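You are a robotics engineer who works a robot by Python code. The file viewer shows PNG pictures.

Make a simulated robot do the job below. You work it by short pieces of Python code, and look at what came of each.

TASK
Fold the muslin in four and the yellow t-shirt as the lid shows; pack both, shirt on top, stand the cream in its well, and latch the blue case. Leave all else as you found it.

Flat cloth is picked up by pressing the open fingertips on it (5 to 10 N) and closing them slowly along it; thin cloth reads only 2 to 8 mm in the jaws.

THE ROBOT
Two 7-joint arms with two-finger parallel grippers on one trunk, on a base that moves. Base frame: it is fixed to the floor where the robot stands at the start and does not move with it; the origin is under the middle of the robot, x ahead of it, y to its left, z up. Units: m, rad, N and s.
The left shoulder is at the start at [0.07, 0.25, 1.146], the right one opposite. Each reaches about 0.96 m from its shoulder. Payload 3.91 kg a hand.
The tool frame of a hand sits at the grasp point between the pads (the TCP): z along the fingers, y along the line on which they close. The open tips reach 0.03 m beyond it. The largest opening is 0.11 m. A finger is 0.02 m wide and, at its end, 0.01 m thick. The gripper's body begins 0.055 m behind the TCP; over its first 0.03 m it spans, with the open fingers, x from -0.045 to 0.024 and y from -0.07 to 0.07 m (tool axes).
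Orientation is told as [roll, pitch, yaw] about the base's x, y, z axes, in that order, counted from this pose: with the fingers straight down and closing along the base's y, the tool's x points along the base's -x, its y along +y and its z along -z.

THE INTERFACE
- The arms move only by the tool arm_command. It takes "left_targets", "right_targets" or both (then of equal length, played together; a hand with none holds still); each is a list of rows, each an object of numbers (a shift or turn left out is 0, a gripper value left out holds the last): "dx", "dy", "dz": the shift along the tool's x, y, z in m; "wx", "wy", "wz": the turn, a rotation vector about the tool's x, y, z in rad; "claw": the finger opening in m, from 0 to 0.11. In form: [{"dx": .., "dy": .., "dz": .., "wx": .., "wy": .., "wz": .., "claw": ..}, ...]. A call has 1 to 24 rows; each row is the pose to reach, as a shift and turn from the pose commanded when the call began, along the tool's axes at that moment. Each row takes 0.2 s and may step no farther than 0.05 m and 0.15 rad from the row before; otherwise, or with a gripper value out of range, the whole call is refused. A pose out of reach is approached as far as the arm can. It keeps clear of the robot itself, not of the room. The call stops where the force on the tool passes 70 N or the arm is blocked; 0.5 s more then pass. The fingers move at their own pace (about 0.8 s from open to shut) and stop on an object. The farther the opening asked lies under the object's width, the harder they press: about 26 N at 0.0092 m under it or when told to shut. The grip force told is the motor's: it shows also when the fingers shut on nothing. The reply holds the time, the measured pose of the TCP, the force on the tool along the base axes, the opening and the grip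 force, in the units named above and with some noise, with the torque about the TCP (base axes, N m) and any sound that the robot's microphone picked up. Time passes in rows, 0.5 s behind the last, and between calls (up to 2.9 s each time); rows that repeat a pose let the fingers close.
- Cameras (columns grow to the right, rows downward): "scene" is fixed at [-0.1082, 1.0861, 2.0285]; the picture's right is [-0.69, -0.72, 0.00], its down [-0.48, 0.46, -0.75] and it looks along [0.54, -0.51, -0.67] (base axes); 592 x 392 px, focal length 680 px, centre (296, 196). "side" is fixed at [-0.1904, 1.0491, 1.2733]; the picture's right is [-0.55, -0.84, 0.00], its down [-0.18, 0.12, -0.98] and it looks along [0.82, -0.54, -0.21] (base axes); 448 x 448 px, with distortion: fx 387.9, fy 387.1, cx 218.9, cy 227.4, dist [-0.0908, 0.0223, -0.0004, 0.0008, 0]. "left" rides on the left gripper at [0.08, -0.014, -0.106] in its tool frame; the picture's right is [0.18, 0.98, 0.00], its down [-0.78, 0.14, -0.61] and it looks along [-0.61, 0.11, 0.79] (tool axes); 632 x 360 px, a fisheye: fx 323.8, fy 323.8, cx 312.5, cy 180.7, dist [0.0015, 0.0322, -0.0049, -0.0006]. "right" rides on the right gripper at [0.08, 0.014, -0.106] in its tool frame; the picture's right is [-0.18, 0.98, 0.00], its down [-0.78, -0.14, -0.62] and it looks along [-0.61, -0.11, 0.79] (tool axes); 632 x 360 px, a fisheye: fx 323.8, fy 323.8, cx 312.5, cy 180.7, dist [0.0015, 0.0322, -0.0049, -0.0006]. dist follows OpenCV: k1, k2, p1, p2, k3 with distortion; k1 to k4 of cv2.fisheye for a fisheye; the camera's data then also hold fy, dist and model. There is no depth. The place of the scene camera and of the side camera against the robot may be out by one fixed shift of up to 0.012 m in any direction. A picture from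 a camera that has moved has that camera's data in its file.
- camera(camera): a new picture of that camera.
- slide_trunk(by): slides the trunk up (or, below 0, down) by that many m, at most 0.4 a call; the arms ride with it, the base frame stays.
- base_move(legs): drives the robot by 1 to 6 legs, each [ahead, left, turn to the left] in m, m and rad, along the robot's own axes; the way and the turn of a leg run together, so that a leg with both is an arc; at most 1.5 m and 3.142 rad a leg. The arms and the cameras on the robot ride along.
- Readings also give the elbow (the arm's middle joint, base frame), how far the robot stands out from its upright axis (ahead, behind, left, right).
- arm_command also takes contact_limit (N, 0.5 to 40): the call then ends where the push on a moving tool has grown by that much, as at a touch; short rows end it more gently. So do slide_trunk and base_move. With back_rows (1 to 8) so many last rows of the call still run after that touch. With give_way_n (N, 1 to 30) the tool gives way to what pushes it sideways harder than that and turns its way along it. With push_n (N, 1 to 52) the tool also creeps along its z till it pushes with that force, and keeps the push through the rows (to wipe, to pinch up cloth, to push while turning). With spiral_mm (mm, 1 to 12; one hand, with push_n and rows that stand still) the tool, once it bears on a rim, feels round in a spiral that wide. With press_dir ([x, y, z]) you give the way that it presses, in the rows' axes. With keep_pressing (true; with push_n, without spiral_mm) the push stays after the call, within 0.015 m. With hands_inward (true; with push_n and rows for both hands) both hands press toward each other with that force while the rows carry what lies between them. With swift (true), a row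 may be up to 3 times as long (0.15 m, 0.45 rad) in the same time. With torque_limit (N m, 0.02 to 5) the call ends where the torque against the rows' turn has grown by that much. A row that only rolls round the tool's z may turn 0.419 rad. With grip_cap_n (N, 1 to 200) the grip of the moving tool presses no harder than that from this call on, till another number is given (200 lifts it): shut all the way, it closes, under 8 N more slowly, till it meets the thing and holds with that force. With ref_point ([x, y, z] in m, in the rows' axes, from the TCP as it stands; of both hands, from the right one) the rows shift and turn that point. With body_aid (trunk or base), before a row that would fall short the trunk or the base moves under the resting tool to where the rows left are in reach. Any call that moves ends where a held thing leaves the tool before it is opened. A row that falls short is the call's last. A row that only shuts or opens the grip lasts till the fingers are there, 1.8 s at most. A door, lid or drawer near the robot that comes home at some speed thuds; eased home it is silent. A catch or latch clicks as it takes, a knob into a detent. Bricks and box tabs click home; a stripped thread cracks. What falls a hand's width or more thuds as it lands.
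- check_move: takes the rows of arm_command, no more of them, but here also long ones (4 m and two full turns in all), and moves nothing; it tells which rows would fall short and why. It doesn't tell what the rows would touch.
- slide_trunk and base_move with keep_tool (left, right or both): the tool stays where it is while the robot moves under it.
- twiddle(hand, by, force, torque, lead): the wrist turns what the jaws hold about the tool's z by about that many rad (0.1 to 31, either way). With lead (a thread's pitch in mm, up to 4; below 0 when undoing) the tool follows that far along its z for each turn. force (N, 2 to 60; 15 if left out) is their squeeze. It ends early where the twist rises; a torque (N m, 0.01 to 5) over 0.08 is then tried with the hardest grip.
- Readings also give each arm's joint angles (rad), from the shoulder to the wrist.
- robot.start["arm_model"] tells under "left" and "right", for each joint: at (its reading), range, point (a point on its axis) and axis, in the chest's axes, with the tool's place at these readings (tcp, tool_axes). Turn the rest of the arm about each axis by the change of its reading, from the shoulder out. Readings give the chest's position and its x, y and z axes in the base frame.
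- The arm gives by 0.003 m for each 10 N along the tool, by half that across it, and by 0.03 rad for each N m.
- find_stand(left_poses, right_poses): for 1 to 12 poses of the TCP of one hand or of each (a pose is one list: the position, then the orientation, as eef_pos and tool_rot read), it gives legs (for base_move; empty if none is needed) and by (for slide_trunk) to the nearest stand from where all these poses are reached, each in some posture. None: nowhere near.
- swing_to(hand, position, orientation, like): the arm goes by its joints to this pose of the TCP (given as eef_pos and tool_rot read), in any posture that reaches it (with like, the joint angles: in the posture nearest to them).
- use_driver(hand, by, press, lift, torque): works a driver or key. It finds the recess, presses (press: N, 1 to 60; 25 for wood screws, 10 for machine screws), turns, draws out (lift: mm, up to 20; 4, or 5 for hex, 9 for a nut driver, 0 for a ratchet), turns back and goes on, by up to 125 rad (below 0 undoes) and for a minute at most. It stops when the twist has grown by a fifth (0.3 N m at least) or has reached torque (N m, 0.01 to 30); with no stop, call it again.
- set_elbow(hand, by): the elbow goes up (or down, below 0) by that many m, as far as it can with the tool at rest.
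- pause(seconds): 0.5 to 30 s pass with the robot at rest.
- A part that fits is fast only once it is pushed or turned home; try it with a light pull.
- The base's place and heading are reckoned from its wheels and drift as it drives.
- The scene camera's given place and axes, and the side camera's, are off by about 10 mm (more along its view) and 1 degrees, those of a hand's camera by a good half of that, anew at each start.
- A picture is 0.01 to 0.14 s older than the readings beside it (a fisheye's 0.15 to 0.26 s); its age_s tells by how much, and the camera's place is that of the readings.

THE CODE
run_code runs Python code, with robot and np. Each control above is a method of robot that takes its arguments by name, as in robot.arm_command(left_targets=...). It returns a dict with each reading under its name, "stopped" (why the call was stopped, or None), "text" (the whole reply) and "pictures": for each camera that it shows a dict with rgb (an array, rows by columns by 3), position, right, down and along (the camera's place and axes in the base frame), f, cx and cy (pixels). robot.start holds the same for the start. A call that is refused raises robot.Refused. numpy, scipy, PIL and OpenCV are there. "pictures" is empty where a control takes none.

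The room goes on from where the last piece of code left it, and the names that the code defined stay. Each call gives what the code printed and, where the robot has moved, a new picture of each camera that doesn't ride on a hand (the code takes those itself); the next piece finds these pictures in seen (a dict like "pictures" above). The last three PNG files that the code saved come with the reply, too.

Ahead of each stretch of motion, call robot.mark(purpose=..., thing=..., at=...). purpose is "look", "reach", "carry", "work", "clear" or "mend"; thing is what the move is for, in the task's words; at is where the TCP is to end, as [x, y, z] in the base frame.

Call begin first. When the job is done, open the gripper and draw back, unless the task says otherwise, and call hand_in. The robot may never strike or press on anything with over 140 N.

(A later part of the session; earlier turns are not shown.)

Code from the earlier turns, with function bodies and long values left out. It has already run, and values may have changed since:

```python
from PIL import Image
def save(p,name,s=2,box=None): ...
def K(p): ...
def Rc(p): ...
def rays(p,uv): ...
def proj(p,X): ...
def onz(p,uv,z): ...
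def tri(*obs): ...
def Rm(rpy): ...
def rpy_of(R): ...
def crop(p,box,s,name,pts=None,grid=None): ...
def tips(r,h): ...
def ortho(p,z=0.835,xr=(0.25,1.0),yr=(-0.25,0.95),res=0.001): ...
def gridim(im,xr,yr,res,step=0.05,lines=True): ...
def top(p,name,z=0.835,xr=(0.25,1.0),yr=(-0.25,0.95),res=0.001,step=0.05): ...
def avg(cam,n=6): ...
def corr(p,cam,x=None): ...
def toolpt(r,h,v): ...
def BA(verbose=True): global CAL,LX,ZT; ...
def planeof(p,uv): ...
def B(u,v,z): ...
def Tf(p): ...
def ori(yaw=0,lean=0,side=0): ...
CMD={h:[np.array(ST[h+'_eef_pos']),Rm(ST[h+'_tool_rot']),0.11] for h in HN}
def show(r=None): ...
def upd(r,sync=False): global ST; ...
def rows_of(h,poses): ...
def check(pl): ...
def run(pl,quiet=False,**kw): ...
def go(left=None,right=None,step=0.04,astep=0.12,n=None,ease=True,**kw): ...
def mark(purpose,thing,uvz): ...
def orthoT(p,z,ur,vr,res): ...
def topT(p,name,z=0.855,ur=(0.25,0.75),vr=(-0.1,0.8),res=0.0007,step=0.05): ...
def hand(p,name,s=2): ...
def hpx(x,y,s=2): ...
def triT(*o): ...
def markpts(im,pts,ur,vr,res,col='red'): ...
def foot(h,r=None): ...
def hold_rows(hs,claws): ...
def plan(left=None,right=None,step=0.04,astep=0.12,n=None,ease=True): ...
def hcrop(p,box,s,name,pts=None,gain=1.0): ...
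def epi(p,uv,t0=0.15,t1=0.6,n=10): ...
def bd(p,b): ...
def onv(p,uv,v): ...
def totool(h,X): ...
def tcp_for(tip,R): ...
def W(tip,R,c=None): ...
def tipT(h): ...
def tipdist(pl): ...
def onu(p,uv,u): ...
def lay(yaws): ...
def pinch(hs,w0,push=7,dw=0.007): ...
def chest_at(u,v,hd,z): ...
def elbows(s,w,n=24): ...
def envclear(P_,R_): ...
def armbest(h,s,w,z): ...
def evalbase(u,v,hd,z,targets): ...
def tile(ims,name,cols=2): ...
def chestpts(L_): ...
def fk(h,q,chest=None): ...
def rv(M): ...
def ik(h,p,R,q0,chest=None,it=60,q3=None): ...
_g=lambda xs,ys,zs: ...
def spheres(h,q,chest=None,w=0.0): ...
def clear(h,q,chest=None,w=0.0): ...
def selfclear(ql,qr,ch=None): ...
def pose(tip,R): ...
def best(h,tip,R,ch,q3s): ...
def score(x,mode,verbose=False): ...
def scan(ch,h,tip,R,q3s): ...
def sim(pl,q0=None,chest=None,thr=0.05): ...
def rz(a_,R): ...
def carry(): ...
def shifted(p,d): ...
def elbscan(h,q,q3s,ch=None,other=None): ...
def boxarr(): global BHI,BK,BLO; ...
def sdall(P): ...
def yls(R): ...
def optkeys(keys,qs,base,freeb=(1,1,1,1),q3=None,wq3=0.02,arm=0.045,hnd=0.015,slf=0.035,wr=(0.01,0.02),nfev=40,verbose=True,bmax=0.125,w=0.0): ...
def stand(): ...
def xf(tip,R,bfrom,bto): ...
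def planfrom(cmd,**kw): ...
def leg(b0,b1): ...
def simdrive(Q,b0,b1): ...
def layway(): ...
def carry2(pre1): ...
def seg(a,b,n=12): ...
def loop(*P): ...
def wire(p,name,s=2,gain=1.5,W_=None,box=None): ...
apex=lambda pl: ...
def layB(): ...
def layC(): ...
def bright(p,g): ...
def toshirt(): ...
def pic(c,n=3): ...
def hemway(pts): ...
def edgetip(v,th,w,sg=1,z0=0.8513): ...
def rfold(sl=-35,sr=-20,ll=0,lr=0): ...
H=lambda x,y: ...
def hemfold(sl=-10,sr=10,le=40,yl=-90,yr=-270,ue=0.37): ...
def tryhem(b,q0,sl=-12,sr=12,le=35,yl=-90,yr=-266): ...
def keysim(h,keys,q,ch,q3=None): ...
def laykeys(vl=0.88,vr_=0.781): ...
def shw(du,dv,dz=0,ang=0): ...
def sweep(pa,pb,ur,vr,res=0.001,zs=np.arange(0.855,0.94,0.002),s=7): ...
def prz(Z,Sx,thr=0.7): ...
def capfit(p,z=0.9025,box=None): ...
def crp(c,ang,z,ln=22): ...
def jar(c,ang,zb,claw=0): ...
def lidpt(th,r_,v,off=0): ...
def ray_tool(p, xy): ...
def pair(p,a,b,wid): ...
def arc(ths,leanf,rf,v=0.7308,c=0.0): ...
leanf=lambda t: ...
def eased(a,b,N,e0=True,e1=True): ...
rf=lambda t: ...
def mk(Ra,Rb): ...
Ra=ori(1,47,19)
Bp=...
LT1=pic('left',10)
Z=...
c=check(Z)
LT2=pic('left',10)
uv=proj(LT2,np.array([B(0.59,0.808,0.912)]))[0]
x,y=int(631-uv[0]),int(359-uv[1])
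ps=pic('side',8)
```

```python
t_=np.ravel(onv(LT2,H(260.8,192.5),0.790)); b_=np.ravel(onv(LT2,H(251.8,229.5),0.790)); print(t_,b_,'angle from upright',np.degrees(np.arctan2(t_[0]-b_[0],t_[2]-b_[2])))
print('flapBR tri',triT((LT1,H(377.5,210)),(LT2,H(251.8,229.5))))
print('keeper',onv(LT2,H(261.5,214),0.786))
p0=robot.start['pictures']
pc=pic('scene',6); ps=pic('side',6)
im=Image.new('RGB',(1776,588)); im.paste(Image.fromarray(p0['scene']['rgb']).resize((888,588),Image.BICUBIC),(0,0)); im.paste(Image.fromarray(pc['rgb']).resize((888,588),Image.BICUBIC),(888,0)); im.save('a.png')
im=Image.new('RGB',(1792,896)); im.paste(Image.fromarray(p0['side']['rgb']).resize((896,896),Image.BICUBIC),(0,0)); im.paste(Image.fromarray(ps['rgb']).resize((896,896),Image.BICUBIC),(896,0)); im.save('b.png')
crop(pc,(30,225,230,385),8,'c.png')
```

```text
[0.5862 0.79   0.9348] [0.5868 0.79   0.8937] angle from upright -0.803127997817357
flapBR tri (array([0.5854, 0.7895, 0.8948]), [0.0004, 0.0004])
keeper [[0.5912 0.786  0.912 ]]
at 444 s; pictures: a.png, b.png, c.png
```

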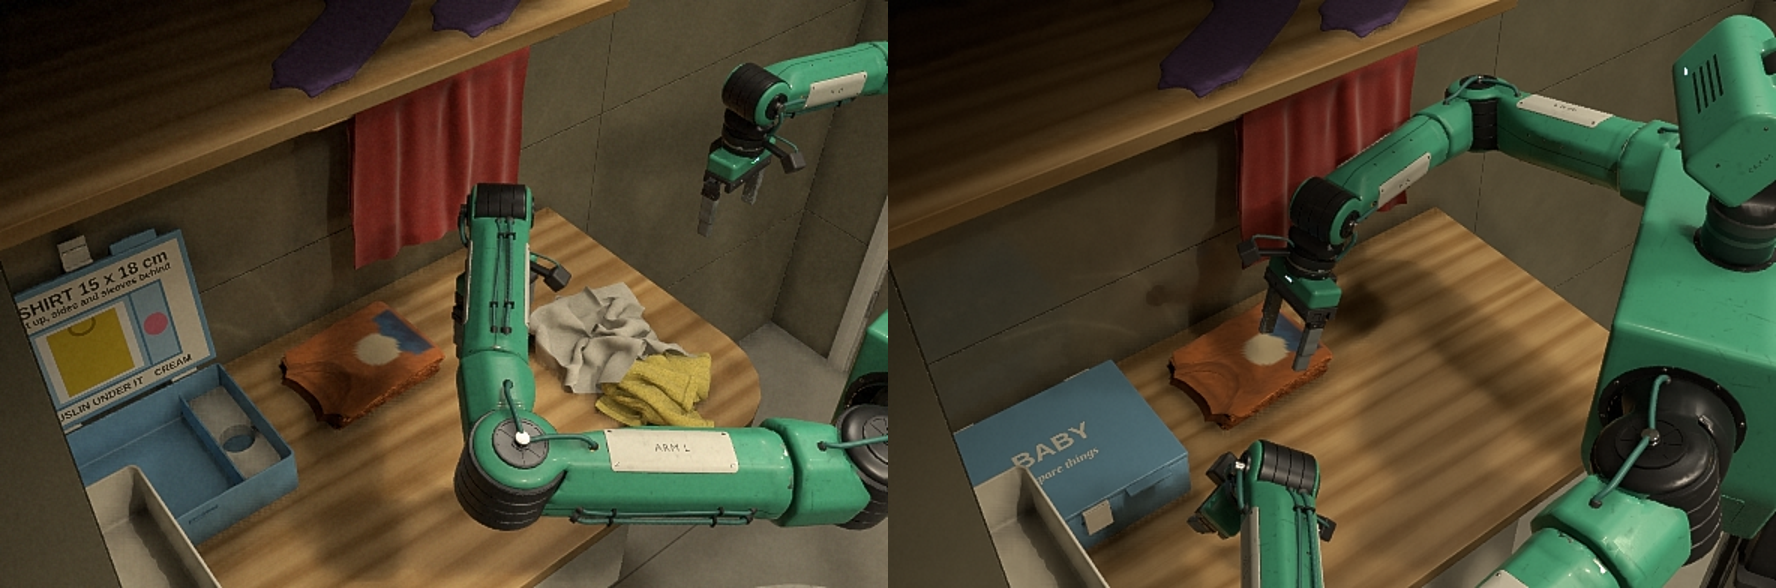

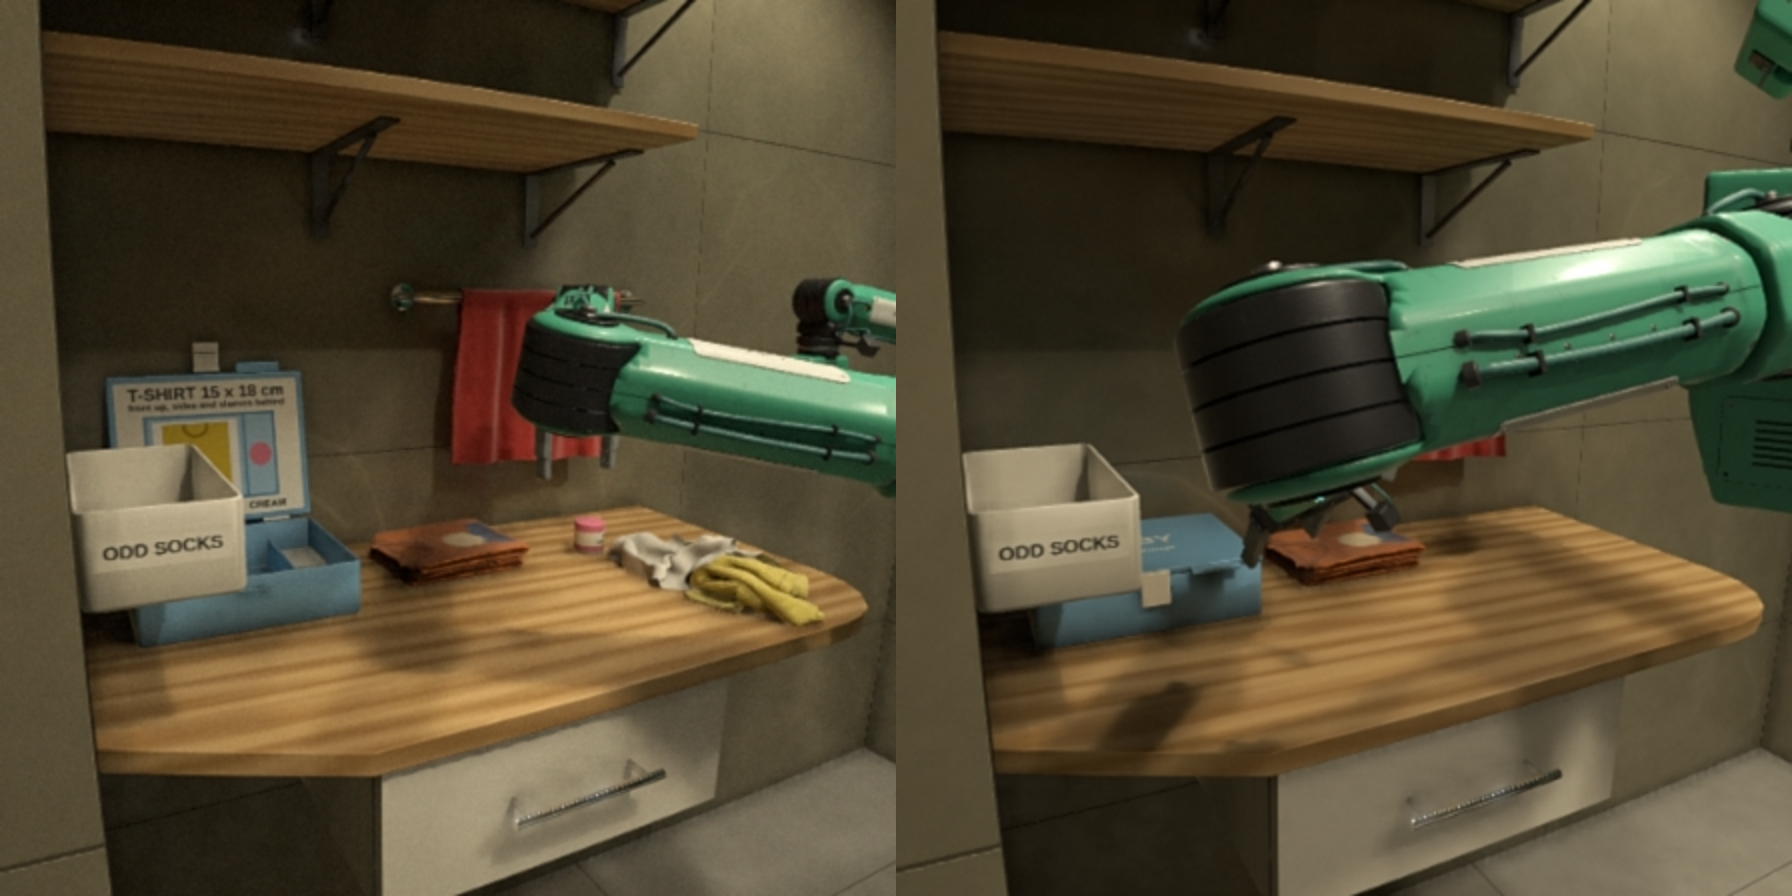

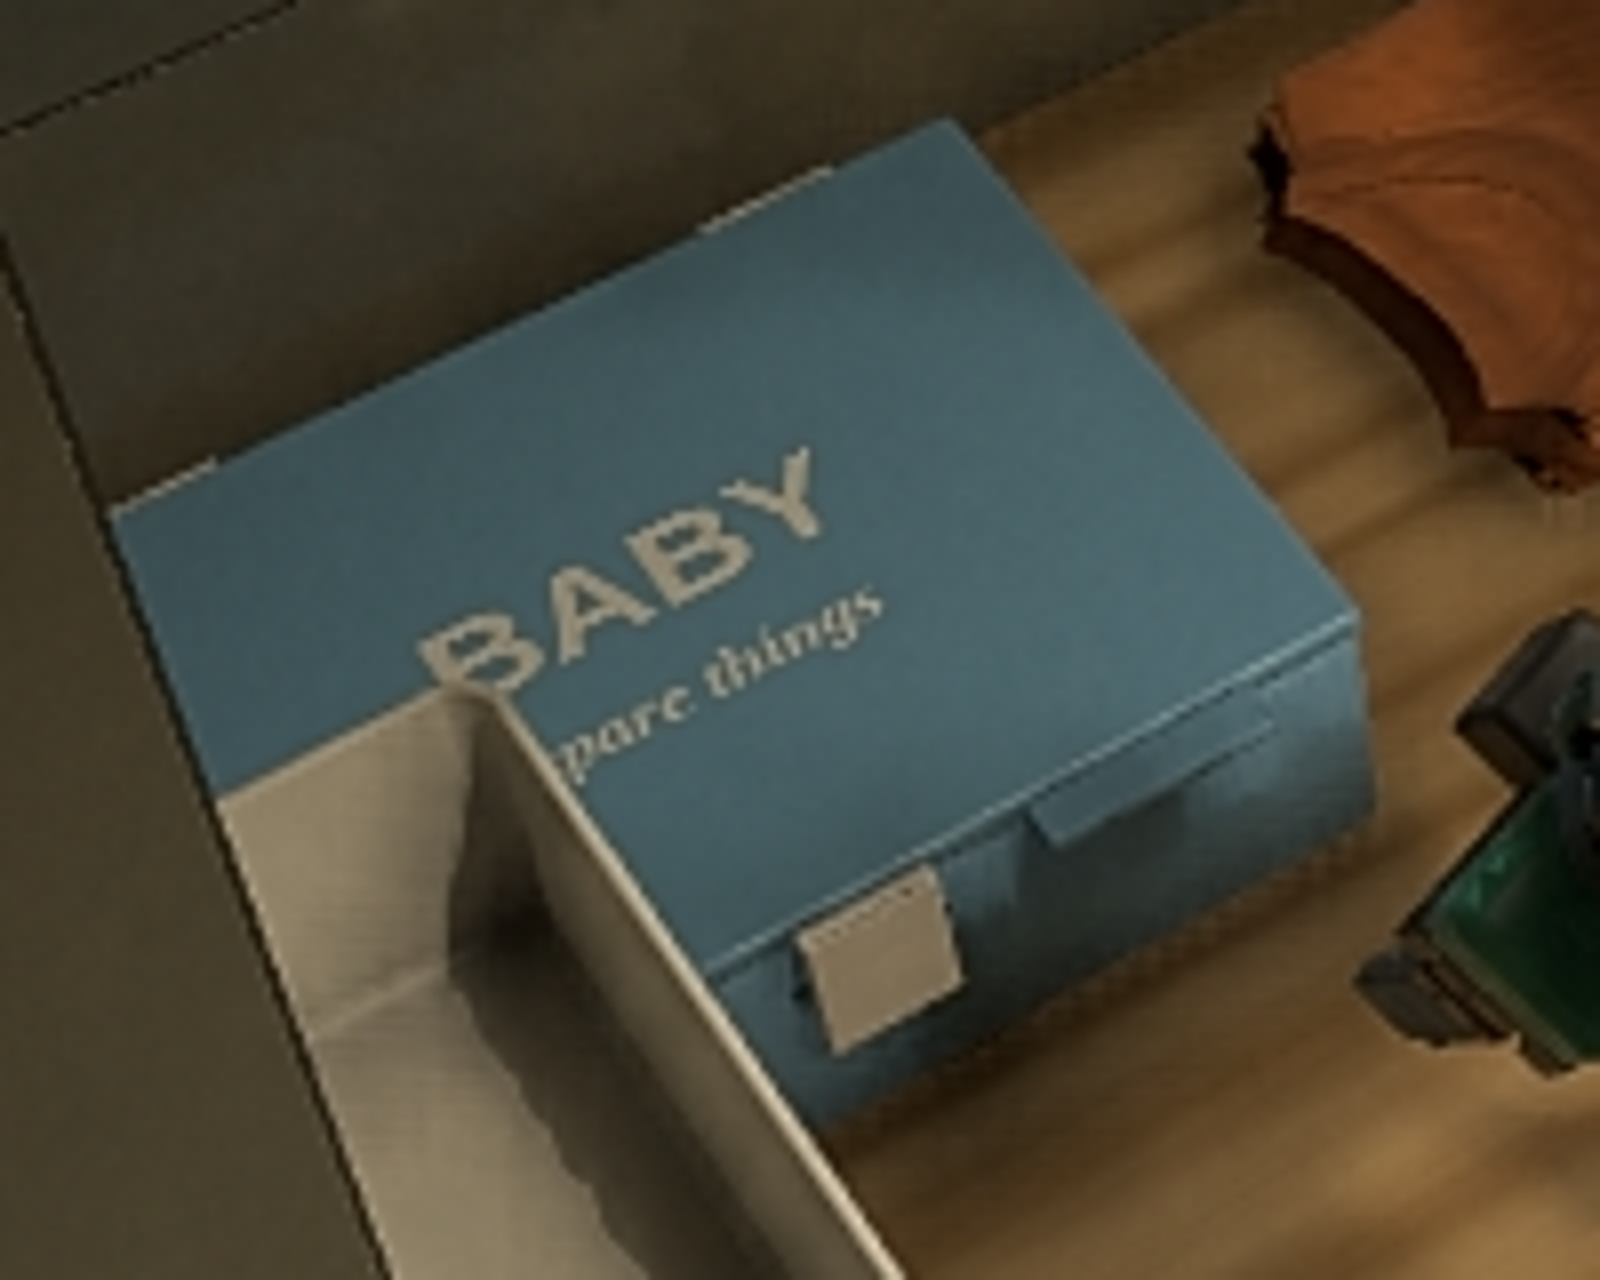

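Request:
hand_in()

```text
Handed in.
```

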